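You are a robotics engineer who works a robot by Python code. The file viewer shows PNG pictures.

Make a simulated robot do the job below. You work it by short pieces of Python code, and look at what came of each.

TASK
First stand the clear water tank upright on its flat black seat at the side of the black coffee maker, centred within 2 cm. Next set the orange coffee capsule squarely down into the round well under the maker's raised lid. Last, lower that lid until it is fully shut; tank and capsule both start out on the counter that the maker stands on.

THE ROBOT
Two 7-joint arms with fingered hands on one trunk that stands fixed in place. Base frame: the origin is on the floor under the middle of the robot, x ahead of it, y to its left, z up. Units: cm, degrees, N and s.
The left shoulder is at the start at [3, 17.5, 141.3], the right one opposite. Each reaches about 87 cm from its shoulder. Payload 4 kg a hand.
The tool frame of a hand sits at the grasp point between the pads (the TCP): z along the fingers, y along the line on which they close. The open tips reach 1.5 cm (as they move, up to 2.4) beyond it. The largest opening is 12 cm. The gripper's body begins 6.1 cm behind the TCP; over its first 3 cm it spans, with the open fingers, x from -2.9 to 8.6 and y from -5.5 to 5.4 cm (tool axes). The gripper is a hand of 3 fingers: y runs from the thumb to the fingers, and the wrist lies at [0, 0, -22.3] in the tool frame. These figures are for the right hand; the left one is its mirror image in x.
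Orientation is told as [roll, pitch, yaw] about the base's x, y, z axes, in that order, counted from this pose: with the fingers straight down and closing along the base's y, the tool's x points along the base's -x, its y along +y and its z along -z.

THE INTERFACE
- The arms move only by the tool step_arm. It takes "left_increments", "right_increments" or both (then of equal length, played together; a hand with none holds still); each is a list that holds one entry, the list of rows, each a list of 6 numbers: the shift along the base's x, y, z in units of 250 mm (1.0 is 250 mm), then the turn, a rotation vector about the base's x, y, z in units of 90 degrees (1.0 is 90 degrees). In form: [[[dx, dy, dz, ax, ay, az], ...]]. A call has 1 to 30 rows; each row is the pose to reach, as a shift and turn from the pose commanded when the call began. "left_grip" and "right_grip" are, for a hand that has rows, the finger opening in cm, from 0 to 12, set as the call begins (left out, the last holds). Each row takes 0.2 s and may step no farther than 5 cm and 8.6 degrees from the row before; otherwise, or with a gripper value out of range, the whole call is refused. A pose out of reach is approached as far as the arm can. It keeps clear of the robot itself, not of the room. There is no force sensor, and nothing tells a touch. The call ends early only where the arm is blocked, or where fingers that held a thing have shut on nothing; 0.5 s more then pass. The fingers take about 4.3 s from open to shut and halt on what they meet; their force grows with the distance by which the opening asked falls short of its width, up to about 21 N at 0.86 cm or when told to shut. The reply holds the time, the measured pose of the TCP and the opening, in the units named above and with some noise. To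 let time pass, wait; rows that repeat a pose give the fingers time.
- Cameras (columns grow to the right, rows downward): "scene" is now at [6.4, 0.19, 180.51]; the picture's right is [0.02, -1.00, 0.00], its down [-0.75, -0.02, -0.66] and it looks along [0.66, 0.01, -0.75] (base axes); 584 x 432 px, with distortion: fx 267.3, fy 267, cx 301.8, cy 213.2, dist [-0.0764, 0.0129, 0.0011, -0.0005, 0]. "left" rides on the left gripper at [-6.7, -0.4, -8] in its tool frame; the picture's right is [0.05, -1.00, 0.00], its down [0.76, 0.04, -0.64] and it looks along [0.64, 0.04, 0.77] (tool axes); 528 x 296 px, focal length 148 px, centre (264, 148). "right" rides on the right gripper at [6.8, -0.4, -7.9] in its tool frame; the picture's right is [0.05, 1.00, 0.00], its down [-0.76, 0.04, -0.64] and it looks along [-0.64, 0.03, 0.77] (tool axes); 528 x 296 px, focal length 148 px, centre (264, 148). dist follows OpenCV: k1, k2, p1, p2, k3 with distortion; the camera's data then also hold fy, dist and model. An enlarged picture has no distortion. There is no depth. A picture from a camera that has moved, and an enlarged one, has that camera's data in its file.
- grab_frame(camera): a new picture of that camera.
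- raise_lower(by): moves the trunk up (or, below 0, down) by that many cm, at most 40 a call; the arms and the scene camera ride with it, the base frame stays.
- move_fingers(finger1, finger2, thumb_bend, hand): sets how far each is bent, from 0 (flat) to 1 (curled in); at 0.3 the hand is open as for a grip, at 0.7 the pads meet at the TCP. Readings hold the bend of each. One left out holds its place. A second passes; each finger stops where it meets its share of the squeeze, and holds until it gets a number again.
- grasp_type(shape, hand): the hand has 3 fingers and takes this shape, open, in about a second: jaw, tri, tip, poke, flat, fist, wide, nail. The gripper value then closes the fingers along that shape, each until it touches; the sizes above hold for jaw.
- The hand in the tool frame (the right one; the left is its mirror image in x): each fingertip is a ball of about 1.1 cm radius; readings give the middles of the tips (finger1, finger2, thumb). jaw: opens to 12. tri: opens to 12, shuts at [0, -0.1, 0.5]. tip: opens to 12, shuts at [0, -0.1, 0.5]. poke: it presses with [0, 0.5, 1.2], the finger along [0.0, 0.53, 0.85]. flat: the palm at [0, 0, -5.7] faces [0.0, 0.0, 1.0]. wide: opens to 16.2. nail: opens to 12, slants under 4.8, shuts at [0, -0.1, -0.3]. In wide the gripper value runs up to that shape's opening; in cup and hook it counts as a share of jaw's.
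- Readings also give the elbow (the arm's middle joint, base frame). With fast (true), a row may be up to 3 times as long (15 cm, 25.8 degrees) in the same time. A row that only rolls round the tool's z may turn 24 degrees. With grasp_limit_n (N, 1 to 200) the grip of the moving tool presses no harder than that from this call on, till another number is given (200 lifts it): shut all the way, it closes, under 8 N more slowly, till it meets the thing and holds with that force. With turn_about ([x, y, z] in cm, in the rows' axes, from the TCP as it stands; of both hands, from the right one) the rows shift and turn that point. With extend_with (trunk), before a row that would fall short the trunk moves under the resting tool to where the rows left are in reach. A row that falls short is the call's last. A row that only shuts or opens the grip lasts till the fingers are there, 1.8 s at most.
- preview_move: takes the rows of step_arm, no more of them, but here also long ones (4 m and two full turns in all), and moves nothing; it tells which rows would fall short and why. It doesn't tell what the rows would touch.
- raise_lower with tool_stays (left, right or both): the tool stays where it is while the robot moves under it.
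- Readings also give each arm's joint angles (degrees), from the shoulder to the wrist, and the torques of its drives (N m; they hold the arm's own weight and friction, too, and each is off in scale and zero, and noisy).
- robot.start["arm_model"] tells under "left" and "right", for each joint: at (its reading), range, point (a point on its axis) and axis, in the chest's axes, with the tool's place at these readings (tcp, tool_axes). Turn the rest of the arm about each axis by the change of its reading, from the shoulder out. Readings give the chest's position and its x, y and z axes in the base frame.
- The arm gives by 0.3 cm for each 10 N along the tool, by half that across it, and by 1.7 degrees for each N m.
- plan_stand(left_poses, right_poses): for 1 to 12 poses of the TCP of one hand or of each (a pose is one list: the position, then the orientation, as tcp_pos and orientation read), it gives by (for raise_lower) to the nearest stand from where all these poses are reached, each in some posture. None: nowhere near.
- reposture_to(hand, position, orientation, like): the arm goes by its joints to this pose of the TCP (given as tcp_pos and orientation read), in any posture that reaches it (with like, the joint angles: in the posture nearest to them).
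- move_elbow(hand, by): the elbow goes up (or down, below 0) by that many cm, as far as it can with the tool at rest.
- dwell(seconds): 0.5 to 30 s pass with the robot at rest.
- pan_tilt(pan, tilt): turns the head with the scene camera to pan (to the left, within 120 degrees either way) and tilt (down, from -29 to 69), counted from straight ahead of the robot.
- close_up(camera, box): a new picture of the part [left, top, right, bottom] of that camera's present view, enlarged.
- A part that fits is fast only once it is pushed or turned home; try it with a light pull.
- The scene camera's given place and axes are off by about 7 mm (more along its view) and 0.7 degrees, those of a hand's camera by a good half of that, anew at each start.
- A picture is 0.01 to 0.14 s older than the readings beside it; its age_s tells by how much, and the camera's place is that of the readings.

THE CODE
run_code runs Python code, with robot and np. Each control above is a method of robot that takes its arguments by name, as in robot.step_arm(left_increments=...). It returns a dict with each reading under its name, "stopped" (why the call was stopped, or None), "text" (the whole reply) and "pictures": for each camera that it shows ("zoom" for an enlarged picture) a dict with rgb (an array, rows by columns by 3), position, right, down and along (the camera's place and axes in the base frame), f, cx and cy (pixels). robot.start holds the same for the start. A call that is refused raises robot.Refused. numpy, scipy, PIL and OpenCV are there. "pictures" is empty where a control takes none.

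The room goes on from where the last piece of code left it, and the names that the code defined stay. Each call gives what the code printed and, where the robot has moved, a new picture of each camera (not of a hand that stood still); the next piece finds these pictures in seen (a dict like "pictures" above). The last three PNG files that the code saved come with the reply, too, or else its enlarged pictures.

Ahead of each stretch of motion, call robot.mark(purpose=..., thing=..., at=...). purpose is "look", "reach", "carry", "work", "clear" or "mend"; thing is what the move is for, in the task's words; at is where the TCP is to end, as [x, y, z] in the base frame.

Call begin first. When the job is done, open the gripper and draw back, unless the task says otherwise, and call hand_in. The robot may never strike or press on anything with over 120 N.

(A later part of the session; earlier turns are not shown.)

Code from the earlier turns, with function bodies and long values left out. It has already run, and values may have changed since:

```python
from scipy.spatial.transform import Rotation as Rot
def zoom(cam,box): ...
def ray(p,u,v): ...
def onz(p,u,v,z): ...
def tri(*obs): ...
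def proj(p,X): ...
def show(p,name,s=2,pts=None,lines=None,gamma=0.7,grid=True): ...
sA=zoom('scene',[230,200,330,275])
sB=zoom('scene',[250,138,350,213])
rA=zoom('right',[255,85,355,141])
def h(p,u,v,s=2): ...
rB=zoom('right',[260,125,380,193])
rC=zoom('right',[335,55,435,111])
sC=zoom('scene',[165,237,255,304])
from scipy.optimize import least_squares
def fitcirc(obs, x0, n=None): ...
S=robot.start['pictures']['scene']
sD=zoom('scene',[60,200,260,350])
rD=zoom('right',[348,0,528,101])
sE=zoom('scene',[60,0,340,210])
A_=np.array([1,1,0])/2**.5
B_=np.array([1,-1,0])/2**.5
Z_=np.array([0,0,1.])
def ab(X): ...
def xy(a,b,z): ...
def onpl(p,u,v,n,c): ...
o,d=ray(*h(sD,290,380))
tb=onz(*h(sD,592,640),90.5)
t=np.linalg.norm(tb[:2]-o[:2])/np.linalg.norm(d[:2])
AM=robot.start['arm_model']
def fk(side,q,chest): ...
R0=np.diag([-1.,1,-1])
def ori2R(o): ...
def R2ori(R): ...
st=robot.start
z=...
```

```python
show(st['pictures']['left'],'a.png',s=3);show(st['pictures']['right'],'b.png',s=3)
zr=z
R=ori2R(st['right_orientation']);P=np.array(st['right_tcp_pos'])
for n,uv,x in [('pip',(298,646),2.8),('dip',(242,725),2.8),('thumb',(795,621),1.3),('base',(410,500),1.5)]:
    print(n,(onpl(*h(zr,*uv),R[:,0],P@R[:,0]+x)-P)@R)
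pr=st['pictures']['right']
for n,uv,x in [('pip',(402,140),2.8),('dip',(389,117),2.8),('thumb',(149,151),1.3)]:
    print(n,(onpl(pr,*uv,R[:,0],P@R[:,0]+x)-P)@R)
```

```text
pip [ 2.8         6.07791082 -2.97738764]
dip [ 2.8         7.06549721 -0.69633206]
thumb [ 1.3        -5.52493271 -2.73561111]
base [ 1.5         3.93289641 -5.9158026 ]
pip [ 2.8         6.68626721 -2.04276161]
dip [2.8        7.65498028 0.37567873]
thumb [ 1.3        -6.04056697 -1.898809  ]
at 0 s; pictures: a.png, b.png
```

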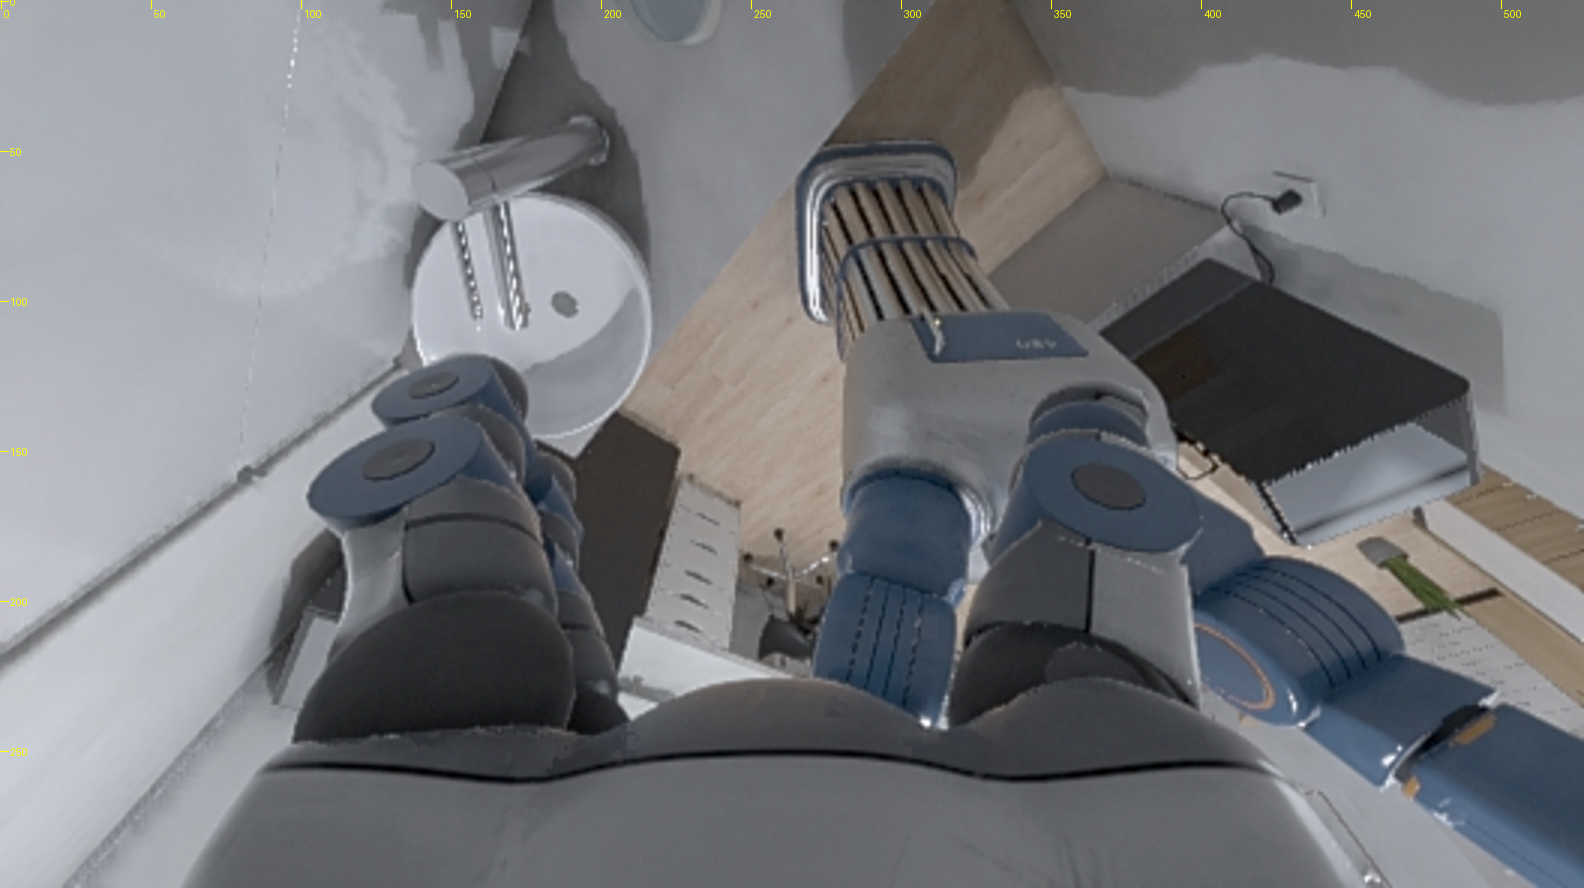

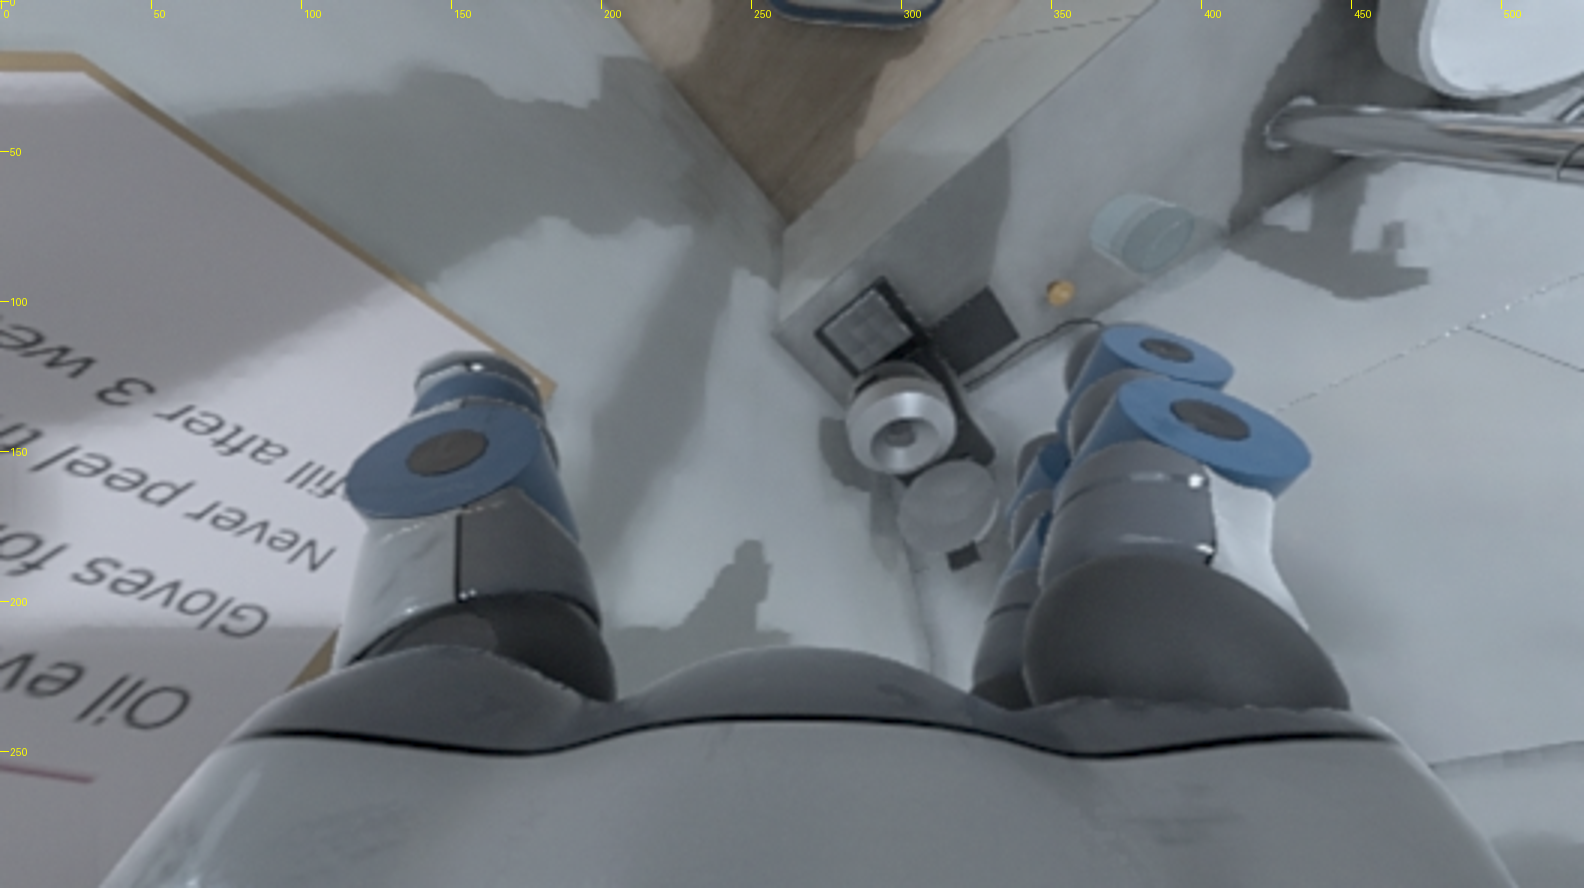

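```python
from scipy.interpolate import PchipInterpolator, CubicSpline
cmd={s:(np.array(st[s+'_tcp_pos']),ori2R(st[s+'_orientation'])) for s in('left','right')}
last=st
def rows_of(side,poses):
    P0,Rc=cmd[side]
    return [[*((P-P0)/25).tolist(),*(Rot.from_matrix(R@Rc.T).as_rotvec(degrees=True)/90).tolist()] for P,R in poses]
def path(side,wps,v=3.5,w=6.0,nmin=3,ramp=0.3):
    P0,Rc=cmd[side]
    Y=[np.r_[P0,0,0,0]]+[np.r_[P,Rot.from_matrix((ori2R(o) if np.ndim(o)==1 else o)@Rc.T).as_rotvec(degrees=True)] for P,o in wps]
    Y=np.array(Y,float)
    cost=lambda D:np.maximum(np.linalg.norm(D[:,:3],axis=1)/v,np.linalg.norm(D[:,3:],axis=1)/w)+1e-9
    t=np.r_[0,np.cumsum(cost(np.diff(Y,axis=0)))]
    f=PchipInterpolator(t,Y);tt=np.linspace(0,t[-1],600);s=np.r_[0,np.cumsum(cost(np.diff(f(tt),axis=0)))]
    n=int(min(30,max(nmin,np.ceil(s[-1]/(1-ramp)))))
    u=(np.arange(n)+.5)/n;vel=np.minimum(1,np.minimum(u,1-u)/ramp);c=np.cumsum(vel)/vel.sum()
    Q=f(np.interp(c*s[-1],s,tt))
    return [(q[:3],Rot.from_rotvec(q[3:],degrees=True).as_matrix()@Rc) for q in Q]
def rep(r,side):
    print({k.replace(side+'_',''):v for k,v in r.items() if k.startswith(side) or k in('stopped','clock','chest position')})
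def run(side,poses,grip=None,**kw):
    global last
    a={side+'_increments':[rows_of(side,poses)]}
    if grip is not None:a[side+'_grip']=grip
    r=robot.step_arm(**a,**kw);last=r
    if r['stopped']:
        print(r['text']);cmd[side]=(np.array(r[side+'_tcp_pos']),ori2R(r[side+'_orientation']))
    else: cmd[side]=poses[-1]
    rep(r,side);return r
def go(side,wps,grip=None,v=3.5,w=6.0,nmin=3,ramp=0.3,**kw):
    return run(side,path(side,wps,v,w,nmin,ramp),grip,**kw)
def prev(side,wps):
    r=robot.preview_move(**{side+'_increments':[rows_of(side,[(np.array(P,float),ori2R(o) if np.ndim(o)==1 else o) for P,o in wps])]});print(r['text']);return r
r=prev('left',[([40.5,35,109],[0,-55,3]),([50.6,35.5,101],[0,-55,3]),([68.1,19.4,102.5],[0,-55,-28]),([58,25,112],[0,-50,-28]),([60.1,30,92],[0,-25,30]),([60,20,125],[0,-25,30]),([69.2,2.1,120],[0,-25,35])])
print({k:v for k,v in r.items() if k not in('text','pictures')})
def ik(side,P,R,q0,chest):
    rg=np.array(AM[side]['range'])
    def res(q):
        p,r,_=fk(side,q,chest)
        return np.r_[p-P,Rot.from_matrix(r@R.T).as_rotvec(degrees=True)*.5,(q-q0)*.003]
    s=least_squares(res,np.clip(q0,rg[:,0]+.1,rg[:,1]-.1),bounds=(rg[:,0],rg[:,1]));return s.x,np.abs(s.fun[:6]).max()
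q=np.array(st['left_joint angles']);ch=np.array(st['chest position'])
for i,(P,R) in enumerate(path('left',[([40.5,35,109],[0,-55,3]),([50.6,35.5,101],[0,-55,3]),([68.1,19.4,102.5],[0,-55,-28])])):
    q,e=ik('left',P,R,q,ch)
    if i%3==2:print(P.round(1),q.round(0),round(e,2),fk('left',q,ch)[2][[3,5]].round(0).tolist())
```

```text
every row is in reach
left fingertips at the last pose, as now bent (base frame): [[66.4, 8.8, 120.2], [64.1, 7.3, 118.9], [73.4, -3.7, 119.7]]
{'stopped': None, 'every row is in reach': '', 'left fingertips at the last pose, as now bent (base frame)': [[66.4, 8.8, 120.2], [64.1, 7.3, 118.9], [73.4, -3.7, 119.7]]}
[ 37.5  25.  150.7] [ -1.  -2.   5. 101. -20.  81.  99.] 0.0 [[6.0, 29.0, 173.0], [36.0, 25.0, 173.0]]
[ 37.6  26.8 145. ] [  1.  -7.   1. 116. -23.  59.  98.] 0.0 [[2.0, 29.0, 173.0], [33.0, 27.0, 167.0]]
[ 37.8  29.5 135.5] [  9.  -8.  -5. 137. -35.  21. 102.] 0.0 [[2.0, 29.0, 173.0], [27.0, 29.0, 155.0]]
[ 38.5  32.5 124. ] [ 20.  14. -16. 147. -26. -31.  79.] 0.45 [[13.0, 33.0, 169.0], [23.0, 32.0, 140.0]]
[ 39.9  34.6 112.4] [ 33.  45. -15. 139. -32. -66.  75.] 0.0 [[24.0, 39.0, 156.0], [22.0, 34.0, 125.0]]
[ 46.   35.4 102.8] [ 34.  63. -12. 117. -28. -63.  77.] 0.0 [[29.0, 39.0, 146.0], [28.0, 34.0, 116.0]]
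[ 56.9  33.1 101.1] [ 28.  69.  -8.  97. -28. -47.  81.] 0.0 [[31.0, 35.0, 144.0], [39.0, 34.0, 114.0]]
[ 63.7  25.9 101.6] [ 24.  73.  -3.  84. -42. -34.  88.] 0.0 [[33.0, 33.0, 142.0], [46.0, 31.0, 114.0]]
[ 67.1  21.1 102.2] [ 23.  77.   1.  74. -60. -27.  99.] 0.0 [[34.0, 31.0, 141.0], [51.0, 29.0, 115.0]]
[ 68.1  19.4 102.5] [ 22.  78.   2.  71. -68. -25. 105.] 0.0 [[34.0, 30.0, 140.0], [52.0, 28.0, 115.0]]
at 0 s; pictures: scene
```

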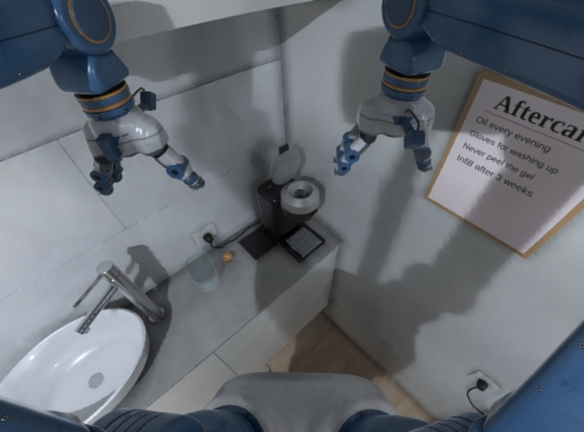

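```python
ps=path('left',[([45,29,130],[0,-22,0]),([43.5,35.3,109],[0,-50,0])],v=4,w=6)
r=robot.preview_move(left_increments=[rows_of('left',ps)]);print(r['text'],len(ps))
if 'every row is in reach' in r['text']:
    robot.mark(purpose='reach',thing='clear water tank',at=[50.6,35.5,101.3])
    r=run('left',ps)
```

```text
every row is in reach
left fingertips at the last pose, as now bent (base frame): [[44.8, 42.4, 109.9], [42.9, 42.4, 107.6], [43.7, 28.1, 108.8]] 17
{'stopped': None, 'clock': 3.9, 'tcp_pos': [43.6, 35.17, 108.97], 'orientation': [0.4, -49.9, -0.3], 'width': 11.99, 'shape': 'jaw', 'bend': [0.3, 0.3, 0.3], 'fingertips': [[-1.51, 7.0, 0.48], [1.45, 7.05, 0.44], [-0.01, -7.24, 0.28]], 'joint angles': [11.7, 56.5, -36.0, 128.3, -33.8, -64.9, 95.7], 'joint torques': [-2.94, -10.02, -1.37, 0.12, 0.12, -0.91, -0.05], 'elbow': [31.2, 30.58, 153.56], "left joints allow a turn about the tool's z of": [330.0, -250.0], 'chest position': [0.05, 0.07, 141.25]}
at 4 s; pictures: scene, left
```

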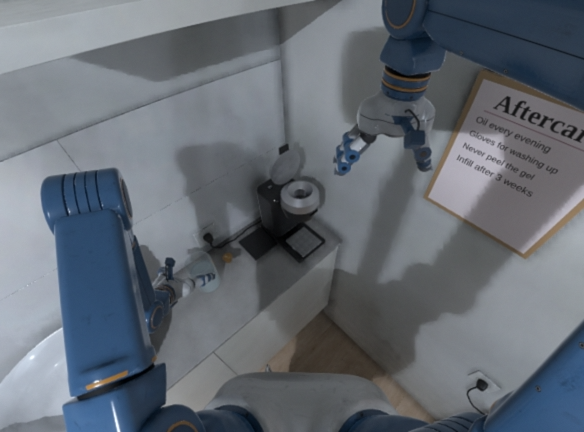

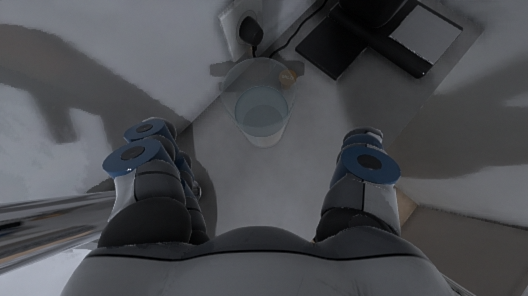

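```python
def circ(c,r,n=48): return [np.array(c)+r*np.array([np.cos(t),np.sin(t),0]) for t in np.linspace(0,2*np.pi,n)]
lA=zoom('left',[170,50,350,155]);lB=zoom('left',[285,0,485,112])
show(lA,'a.png',pts=circ([50.56,35.51,104.12],4.48,13)+circ([50.56,35.51,90],4.48,13)+[[60.14,29.95,92.59]],gamma=.6)
show(lB,'b.png',pts=[[60.45,19.31,91.06],[68.33,27.4,91.1],[67.77,11.45,91.45],[76.01,19.44,91.42],[60.95,.88,92.99],[67.84,-6.21,93.3],[67.95,8.05,93.26],[74.98,.85,93.38]],gamma=.5)
```

```text
at 4 s; pictures: a.png, b.png
```

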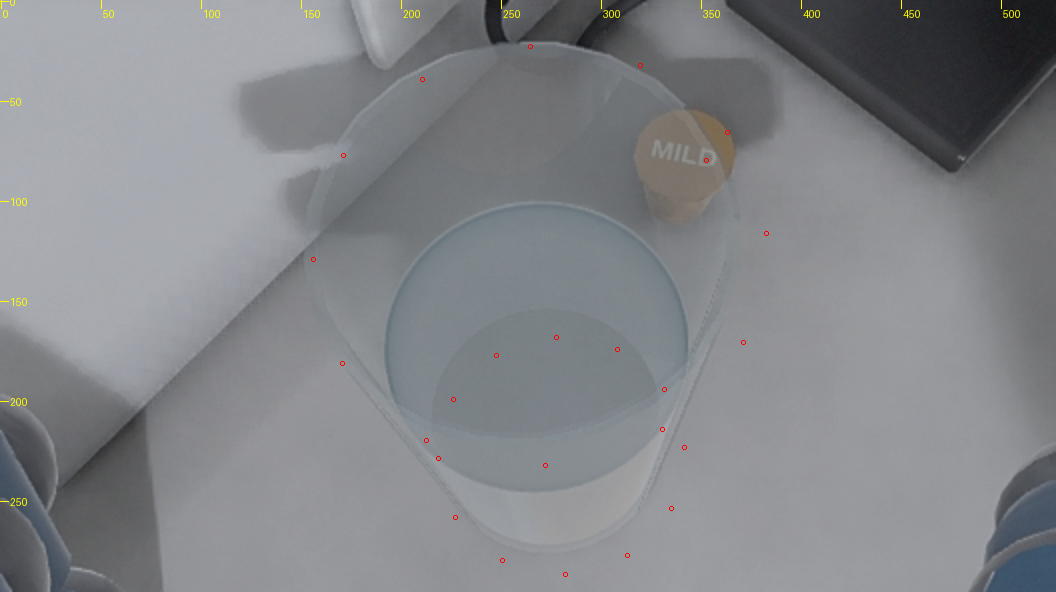

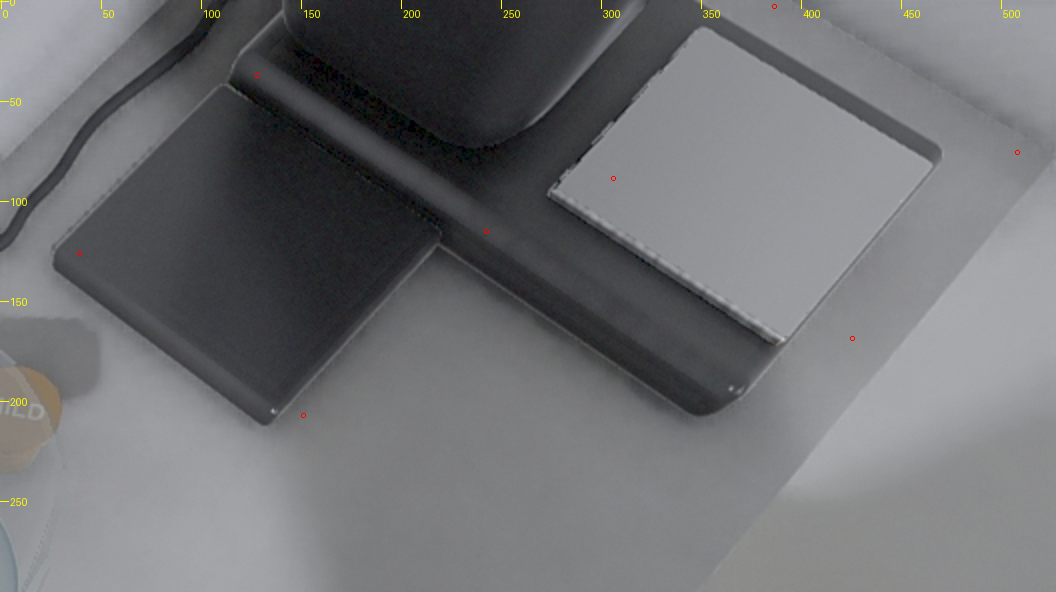

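```python
for p in (sA,sB,sC,sD,sE,S): p['cam']='scene'
for p in (rA,rB,rC,rD): p['cam']='right'
for p in (lA,lB): p['cam']='left'
_zoom=zoom
def zoom(cam,box):
    p=robot.close_up(camera=cam,box=box)['pictures']['zoom'];p['cam']=cam;return p
CE={c:np.zeros(6) for c in('scene','right','left')}
def cor(p,E=None):
    e=(E or CE)[p['cam']];M=np.array([p['right'],p['down'],p['along']]).T
    M2=M@Rot.from_rotvec(e[3:],degrees=True).as_matrix()
    q=dict(p);q.update(position=p['position']+M@e[:3],right=M2[:,0],down=M2[:,1],along=M2[:,2]);return q
PT={'s_fl':[(sA,303,686),(rA,791,118),(lB,273,411)],'s_bl':[(sA,104,486),(rA,901,289),(lB,53,251)],'s_fr':[(sA,556,505),(rA,579,267),(lB,441,230)],'s_br':[(sA,356,313),(rA,692,423),(lB,224,85)],
 't_fl':[(sA,855,655),(rA,387,125),(lB,784,341)],'t_fr':[(sA,1065,482),(rA,209,267),(lB,933,167)],'t_bl':[(sA,650,471),(rA,514,283),(lB,551,190)],'t_br':[(sA,862,312),(rA,337,409),(lB,703,26)],
 'cap':[(sC,818,255),(rC,198,451),(lA,685,154)],
 'tab_lt':[(sB,346,126),(rB,587,527)],'tab_rt':[(sB,449,73),(rB,498,563)],'tab_lb':[(sB,355,198),(rB,571,479)],'tab_rb':[(sB,454,146),(rB,484,517)],'tab_ltb':[(sB,337,117),(rB,593,537)],'tab_rtb':[(sB,436,64),(rB,508,573)],'on':[(sB,236,569),(rB,550,243)]}
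CI={'water':([51,36,98,4],[(sC,[(339,470),(460,575),(650,400),(530,301),(400,353),(592,517),(365,540),(622,335)]),(rC,[(412,320),(480,380),(661,205),(595,145),(480,200),(600,318)]),(lA,[(385,350),(536,201),(689,345),(536,492)])]),
'rim':([51,36,103,4.5],[(sC,[(258,372),(390,489),(470,185),(330,247),(540,429),(580,220),(290,450)]),(rC,[(486,370),(565,443),(790,245),(720,175),(560,245),(700,385)]),(lA,[(304,245),(535,41),(739,225),(520,440),(385,100),(660,83)])]),
'capr':([60,30,92,2],[(sC,[(758,265),(810,307),(879,243),(828,203),(780,221),(860,288)]),(rC,[(153,463),(185,493),(243,437),(215,409),(172,424),(226,477)]),(lA,[(635,156),(688,109),(736,152),(684,200)])]),
'welltop':([69,2,120,4],[(sB,[(436,606),(585,710),(730,606),(585,505),(480,680),(690,680)]),(rB,[(267,212),(350,274),(470,185),(385,121)])]),
'wellin':([69,2,118,2],[(sB,[(513,645),(585,694),(654,645),(585,595)]),(rB,[(313,182),(355,213),(409,170),(366,139)])]),
'head':([69,2,118,6],[(sB,[(363,655),(585,806),(804,650),(585,495),(440,769),(740,760)]),(rB,[(211,185),(345,286),(514,150),(385,52)])])}
KN=[] # known 3D points: (X,(pic,u,v),sigma px)
LEVEL=[['s_fl','s_bl','s_fr','s_br'],['t_fl','t_fr','t_bl','t_br']]
def ba(verbose=True):
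    global CE,XP,XC
    cams=list(CE);pn=list(PT);cn=list(CI)
    x0=np.r_[np.zeros(18),np.concatenate([tri(*[h(*o) for o in PT[n]])[0] for n in pn]),np.concatenate([CI[n][0] for n in cn])]
    def un(x):
        return {c:x[6*i:6*i+6] for i,c in enumerate(cams)},{n:x[18+3*i:21+3*i] for i,n in enumerate(pn)},{n:x[18+3*len(pn)+4*i:22+3*len(pn)+4*i] for i,n in enumerate(cn)}
    def res(x):
        E,P,C=un(x);r=[];cache={}
        def cc(p):
            if id(p) not in cache: cache[id(p)]=cor(p,E)
            return cache[id(p)]
        for c in cams: r+=list(E[c]/(np.array([.5,.5,.8,.5,.5,.5])*(1 if c=='scene' else .55)))
        sig=lambda p,D:np.hypot(.06,D*2.0/p['f']/2)
        for n in pn:
            for p,u,v in PT[n]:
                o,d=ray(*h(cc(p),u,v));r+=list(np.cross(P[n]-o,d)/sig(p,np.linalg.norm(P[n]-o)))
        for X,(p,u,v),s in KN:
            o,d=ray(*h(cc(p),u,v));r+=list(np.cross(X-o,d)/s)
        for n in cn:
            for p,L in CI[n][1]:
                for u,v in L:
                    q=onz(*h(cc(p),u,v),C[n][2]);r.append((np.linalg.norm(q[:2]-C[n][:2])-C[n][3])/1.5/sig(p,np.linalg.norm(q-p['position'])))
        for L in LEVEL:
            z=np.array([P[n][2] for n in L]);r+=list((z-z.mean())/.08)
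        return np.array(r)
    s=least_squares(res,x0,loss='soft_l1');CE,XP,XC=un(s.x)
    sd=un(np.sqrt(np.diag(np.linalg.inv(s.jac.T@s.jac))))
    print('max res',np.abs(s.fun).max().round(2),'rms',s.fun.std().round(2))
    for c in cams:print(c,CE[c].round(2))
    for n in pn:print(n,XP[n].round(2),ab(XP[n])[:2],sd[1][n].round(2))
    for n in cn:print(n,XC[n].round(2),ab(XC[n][:3])[:2],sd[2][n].round(2))
ba()
```

```text
max res 1.56 rms 0.33
scene [ 0.17  0.26  0.61  0.11 -0.22  0.06]
right [-0.01  0.18  0.07 -0.17 -0.13  0.07]
left [-0.05  0.13 -0.07 -0.16  0.02  0.03]
s_fl [61.39 19.8  89.71] [57.41 29.4 ] [0.38 0.27 0.6 ]
s_bl [69.48 28.09 89.7 ] [68.99 29.27] [0.44 0.3  0.6 ]
s_fr [69.09 11.93 89.71] [57.29 40.42] [0.44 0.28 0.6 ]
s_br [77.45 20.06 89.71] [68.95 40.58] [0.5  0.29 0.6 ]
t_fl [62.06  1.14 91.25] [44.69 43.07] [0.39 0.29 0.58]
t_fr [69.27 -6.09 91.25] [44.68 53.29] [0.44 0.33 0.59]
t_bl [69.39  8.51 91.25] [55.09 43.05] [0.43 0.28 0.59]
t_br [76.69  1.16 91.25] [55.05 53.41] [0.49 0.31 0.59]
cap [60.96 30.53 91.5 ] [64.69 21.52] [0.4  0.29 0.61]
tab_lt [ 74.43   8.65 132.17] [58.75 46.52] [0.58 0.3  0.47]
tab_rt [ 76.91   6.09 132.12] [58.69 50.08] [0.63 0.3  0.49]
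tab_lb [ 73.98   8.5  130.27] [58.32 46.3 ] [0.57 0.3  0.48]
tab_rb [ 76.69   6.03 130.05] [58.49 49.96] [0.62 0.3  0.5 ]
tab_ltb [ 74.7    8.9  132.31] [59.11 46.53] [0.58 0.3  0.47]
tab_rtb [ 77.06   6.44 132.36] [59.04 49.94] [0.62 0.3  0.48]
on [ 76.51  13.42 114.27] [63.59 44.61] [0.58 0.3  0.59]
water [51.1  35.95 97.99  4.15] [61.56 10.71] [0.33 0.3  0.54 0.05]
rim [ 51.09  35.93 103.45   4.49] [61.53 10.72] [0.32 0.29 0.48 0.06]
capr [60.98 30.51 91.49  1.88] [64.7  21.54] [0.4  0.3  0.6  0.04]
welltop [ 70.62   2.41 118.66   4.23] [51.64 48.23] [0.52 0.28 0.54 0.06]
wellin [ 70.58   2.42 117.11   2.05] [51.62 48.19] [0.54 0.28 0.57 0.06]
head [ 70.6    2.42 117.14   6.43] [51.63 48.21] [0.53 0.28 0.55 0.08]
at 4 s; pictures: none, as the robot has not moved
```

```python
robot.mark(purpose='reach',thing='clear water tank',at=[50.9,35.9,100.8])
r=go('left',[([46.5,35.9,105.3],[0,-50,0]),([50.8,35.95,100.8],[0,-50,0])],v=2.2)
lC=zoom('left',[100,60,430,245]);show(cor(lC),'a.png',pts=circ(XC['rim'][:3],4.49,13),gamma=.6)
sF=zoom('scene',[150,230,260,312]);show(cor(sF),'b.png',pts=np.array(r['left_fingertips'])@ori2R(r['left_orientation']).T+r['left_tcp_pos'])
```

```text
{'stopped': None, 'clock': 6.0, 'tcp_pos': [50.71, 36.04, 100.78], 'orientation': [0.2, -49.8, -0.2], 'width': 11.99, 'shape': 'jaw', 'bend': [0.3, 0.3, 0.3], 'fingertips': [[-1.51, 7.0, 0.48], [1.45, 7.05, 0.44], [-0.01, -7.24, 0.28]], 'joint angles': [15.0, 70.2, -30.7, 106.0, -30.0, -56.5, 100.3], 'joint torques': [-2.67, -11.46, -1.69, -1.23, 0.39, -0.81, -0.02], 'elbow': [33.7, 30.07, 145.69], "left joints allow a turn about the tool's z of": [330.0, -240.0], 'chest position': [0.01, 0.06, 141.18]}
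at 6 s; pictures: scene, left, a.png, b.png
```

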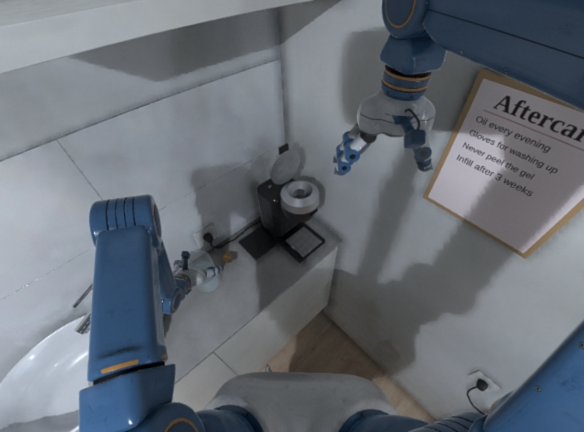

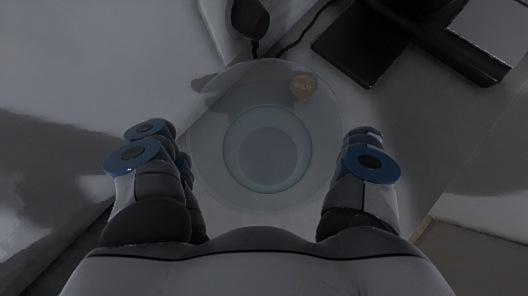

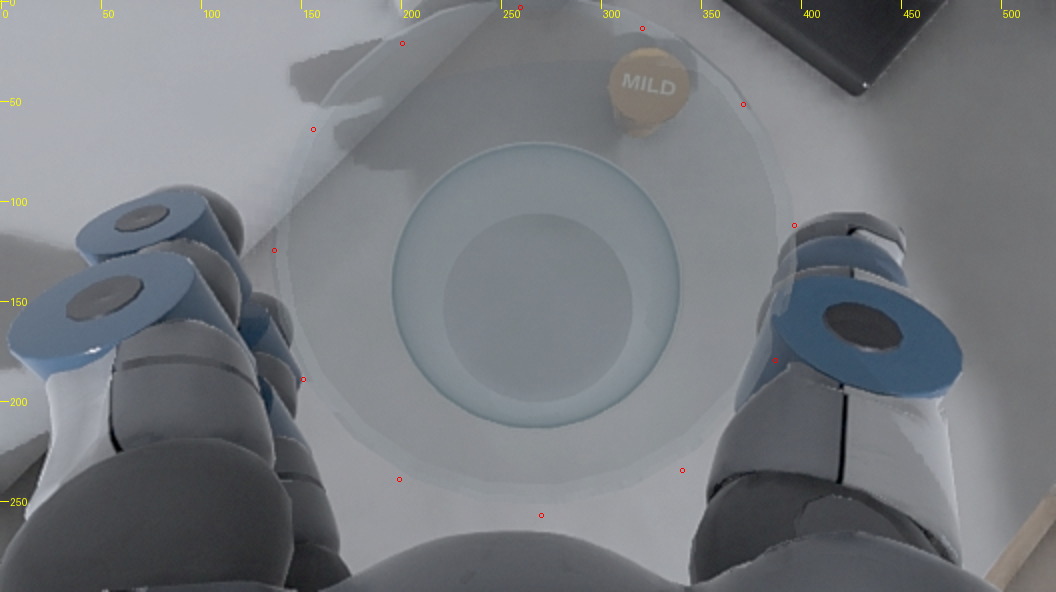

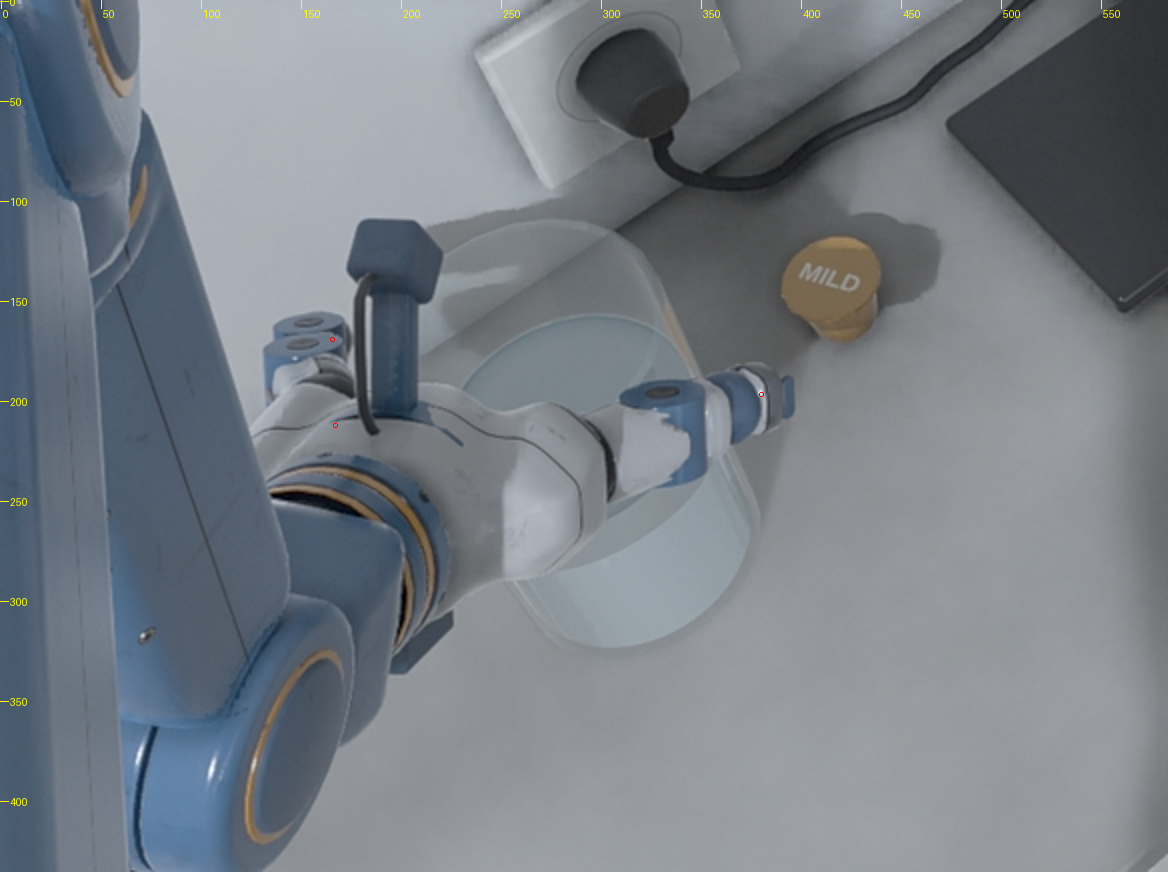

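```python
P,R=cmd['left'];P=P+[0.35,0,0]
r=run('left',[(P,R),(P,R)],grip=0)
lD=zoom('left',[100,60,430,245]);show(cor(lD),'a.png',pts=circ(XC['rim'][:3],4.49,13),gamma=.6)
sF=zoom('scene',[150,230,260,312]);show(cor(sF),'b.png',pts=np.array(r['left_fingertips'])@ori2R(r['left_orientation']).T+r['left_tcp_pos'])
```

```text
{'stopped': None, 'clock': 6.9, 'tcp_pos': [51.2, 35.99, 100.72], 'orientation': [0.3, -49.9, -0.4], 'width': 10.93, 'shape': 'jaw', 'bend': [0.37, 0.37, 0.28], 'fingertips': [[-1.52, 6.04, 0.49], [1.49, 6.01, 0.5], [-0.01, -7.24, 0.28]], 'joint angles': [15.0, 70.4, -30.6, 105.2, -29.8, -56.0, 100.5], 'joint torques': [-3.16, -11.82, -1.56, -1.07, 0.33, -0.97, 0.0], 'elbow': [34.03, 29.86, 145.53], "left joints allow a turn about the tool's z of": [330.0, -240.0], 'chest position': [0.01, 0.07, 141.18]}
at 7 s; pictures: scene, left, a.png, b.png
```

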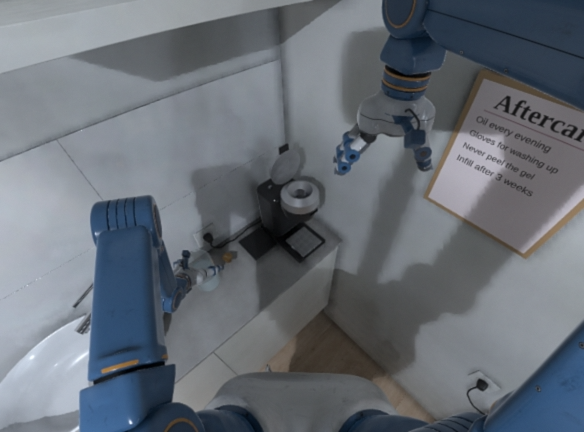

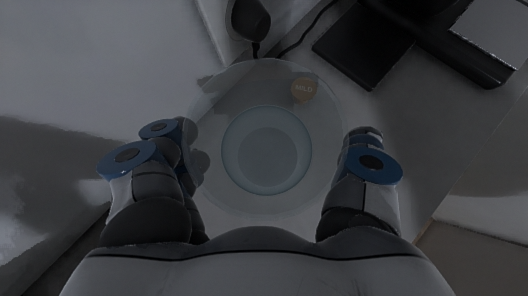

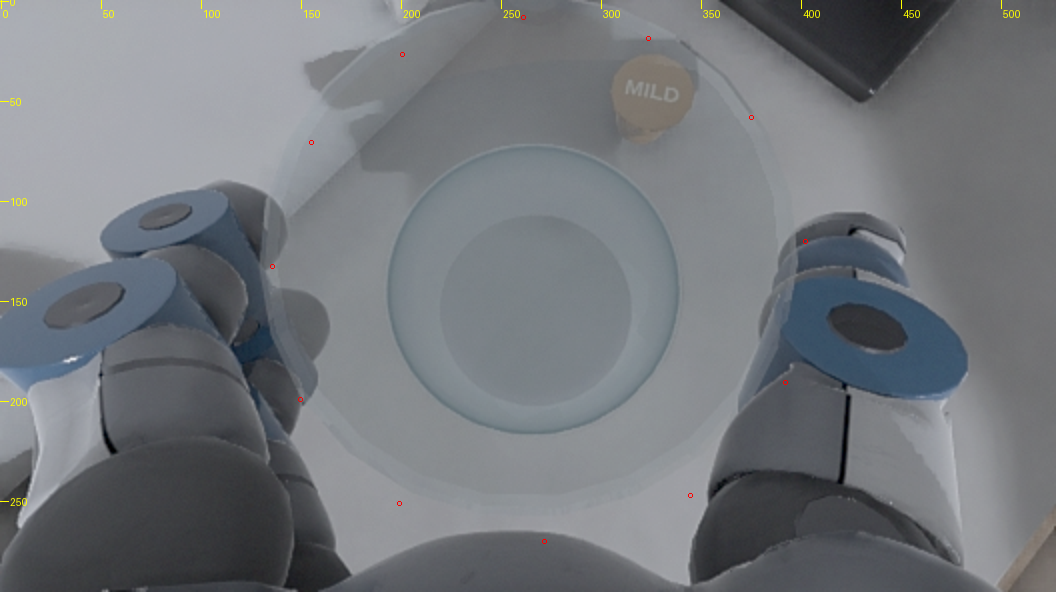

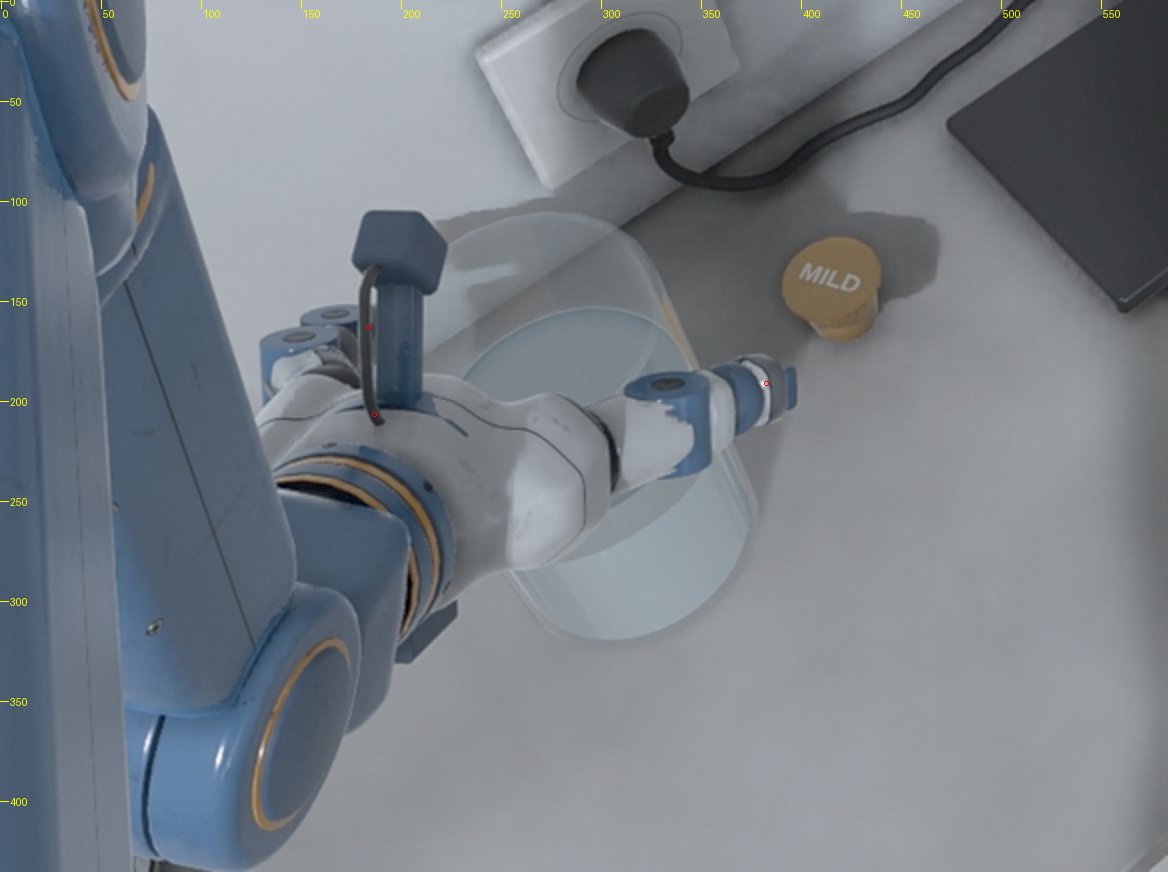

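```python
r=robot.grab_frame(camera='left');print(r['text'])
lD=zoom('left',[100,50,430,235]);show(cor(lD),'a.png',pts=circ(XC['rim'][:3],4.49,13),gamma=.6)
lE=zoom('left',[280,130,420,240]);show(cor(lE),'b.png',gamma=.45)
```

```text
taken
at 7 s; pictures: a.png, b.png
```

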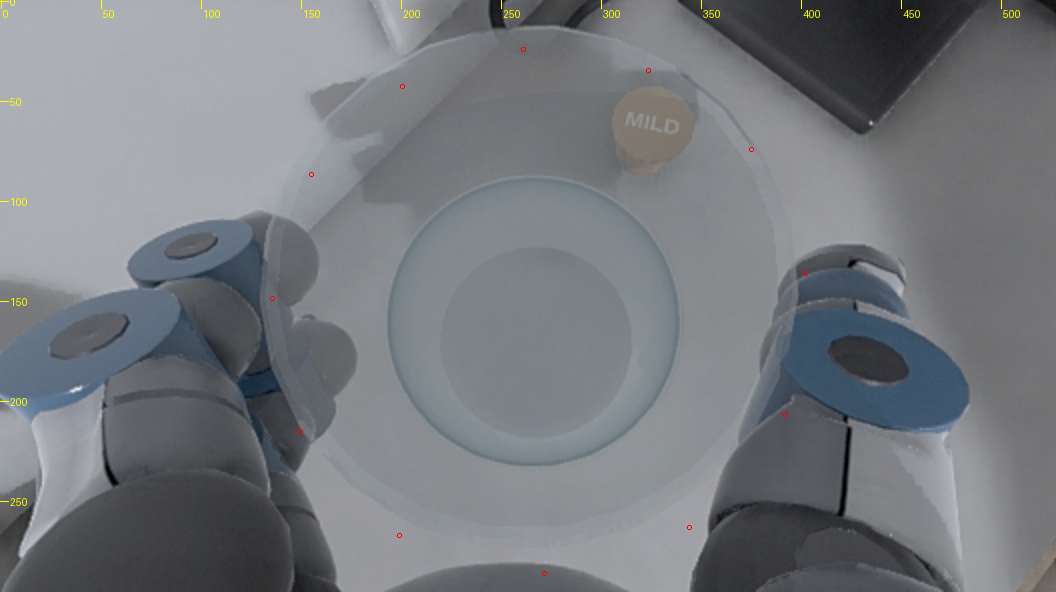

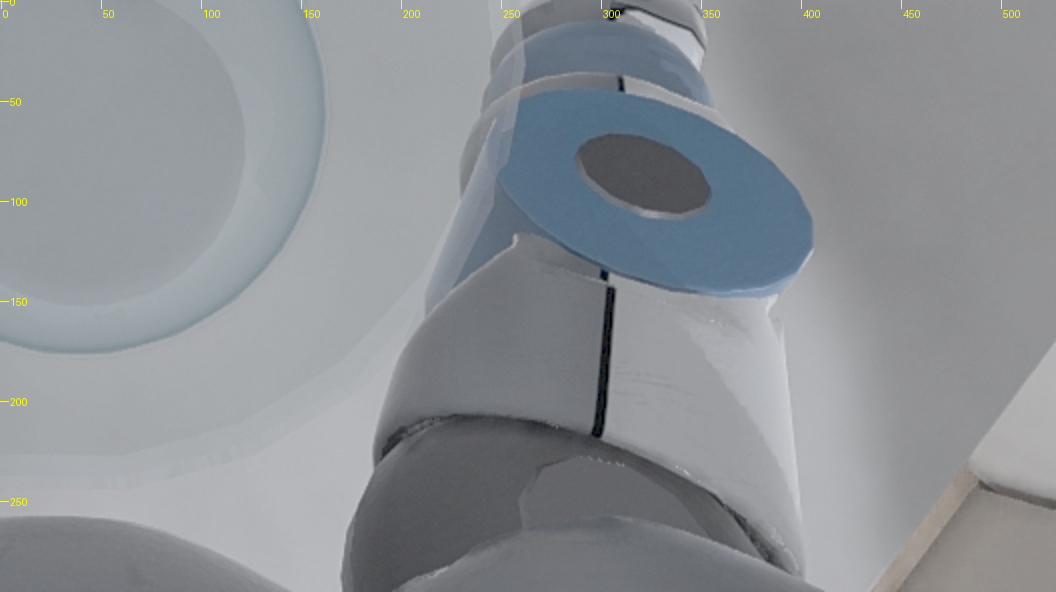

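```python
r=run('left',[cmd['left']],grip=0)
lD=zoom('left',[100,50,430,235]);show(cor(lD),'a.png',pts=circ(XC['rim'][:3],4.49,13),gamma=.6)
sF=zoom('scene',[150,230,260,312]);show(cor(sF),'b.png',pts=np.array(r['left_fingertips'])@ori2R(r['left_orientation']).T+r['left_tcp_pos'])
```

```text
{'stopped': None, 'clock': 8.2, 'tcp_pos': [51.2, 36.04, 100.72], 'orientation': [0.6, -49.8, -0.4], 'width': 9.72, 'shape': 'jaw', 'bend': [0.44, 0.44, 0.31], 'fingertips': [[-1.4, 4.91, 0.45], [1.47, 4.9, 0.48], [0.0, -6.2, 0.72]], 'joint angles': [14.9, 70.4, -30.6, 105.3, -29.5, -56.0, 100.3], 'joint torques': [-3.78, -11.4, -1.15, -0.77, 0.15, -1.15, 0.02], 'elbow': [33.85, 29.77, 145.46], "left joints allow a turn about the tool's z of": [330.0, -240.0], 'chest position': [0.02, 0.09, 141.18]}
at 8 s; pictures: scene, left, a.png, b.png
```

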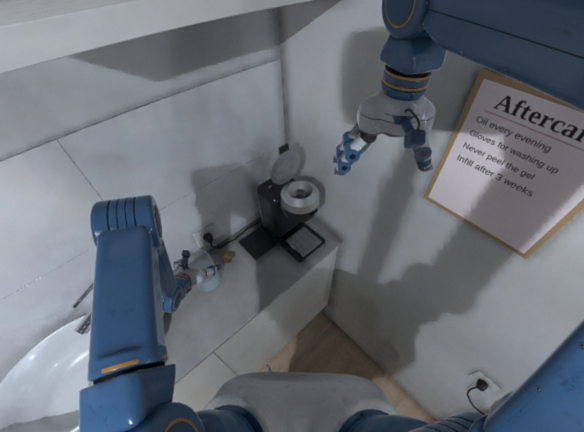

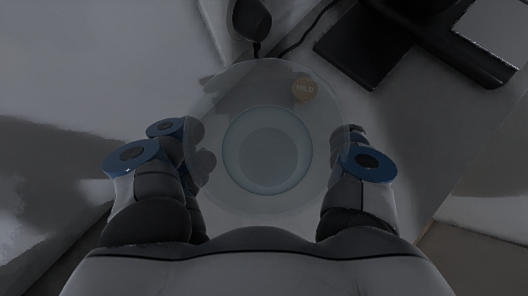

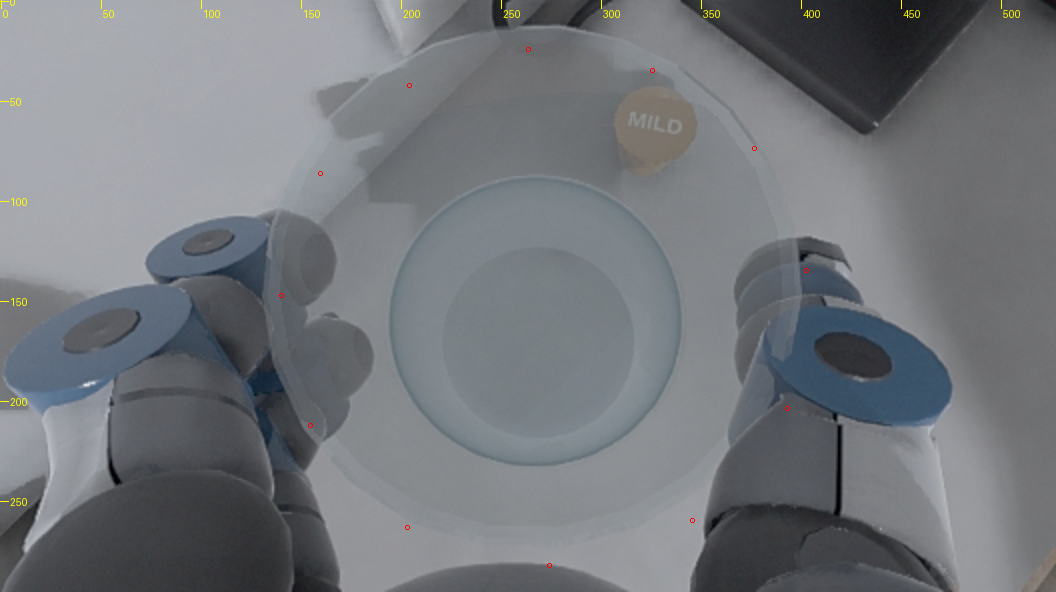

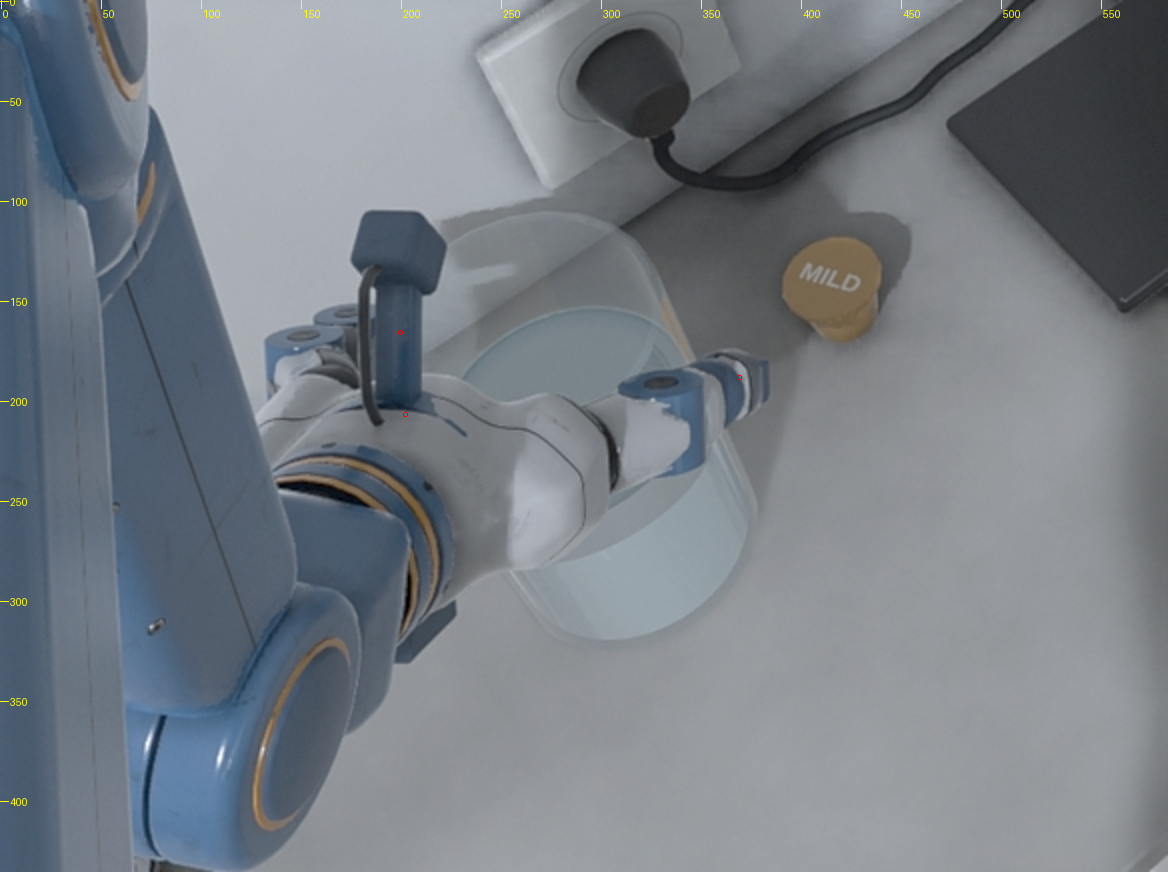

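```python
rimpts=[(268,290),(535,26),(800,285),(530,543),(350,100),(720,100)]
def fitz(p,pts,z):
    Q=np.array([onz(*h(cor(p),u,v),z) for u,v in pts])
    s=least_squares(lambda x:np.linalg.norm(Q[:,:2]-x[:2],axis=1)-x[2],[*Q[:,:2].mean(0),3]);return s.x.round(2)
print(fitz(lD,rimpts,103.45),fitz(lD,[(390,320),(536,176),(681,320),(536,465)],98.0))
robot.mark(purpose='carry',thing='clear water tank',at=[68.9,20.3,101.8])
r=go('left',[([51.2,35.9,103.5],[0,-50,0]),([52.3,34.7,106.3],[0,-50,-2])],v=1.3)
lF=zoom('left',[100,50,430,235]);show(cor(lF),'a.png',gamma=.6)
sF=zoom('scene',[160,215,270,297]);show(cor(sF),'b.png')
```

```text
[51.48 36.1   4.57] [51.5  36.15  4.17]
{'stopped': None, 'clock': 10.7, 'tcp_pos': [52.58, 34.79, 106.42], 'orientation': [-0.2, -50.1, -1.5], 'width': 9.47, 'shape': 'jaw', 'bend': [0.45, 0.46, 0.32], 'fingertips': [[-1.47, 4.78, 0.52], [1.57, 4.68, 0.46], [0.02, -6.19, 0.56]], 'joint angles': [10.4, 61.8, -31.5, 111.2, -32.6, -52.9, 101.7], 'joint torques': [-4.14, -13.56, -1.14, -1.52, 0.17, -1.96, 0.04], 'elbow': [33.07, 28.82, 151.13], "left joints allow a turn about the tool's z of": [340.0, -250.0], 'chest position': [0.2, -0.02, 141.29]}
at 11 s; pictures: scene, left, a.png, b.png
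```

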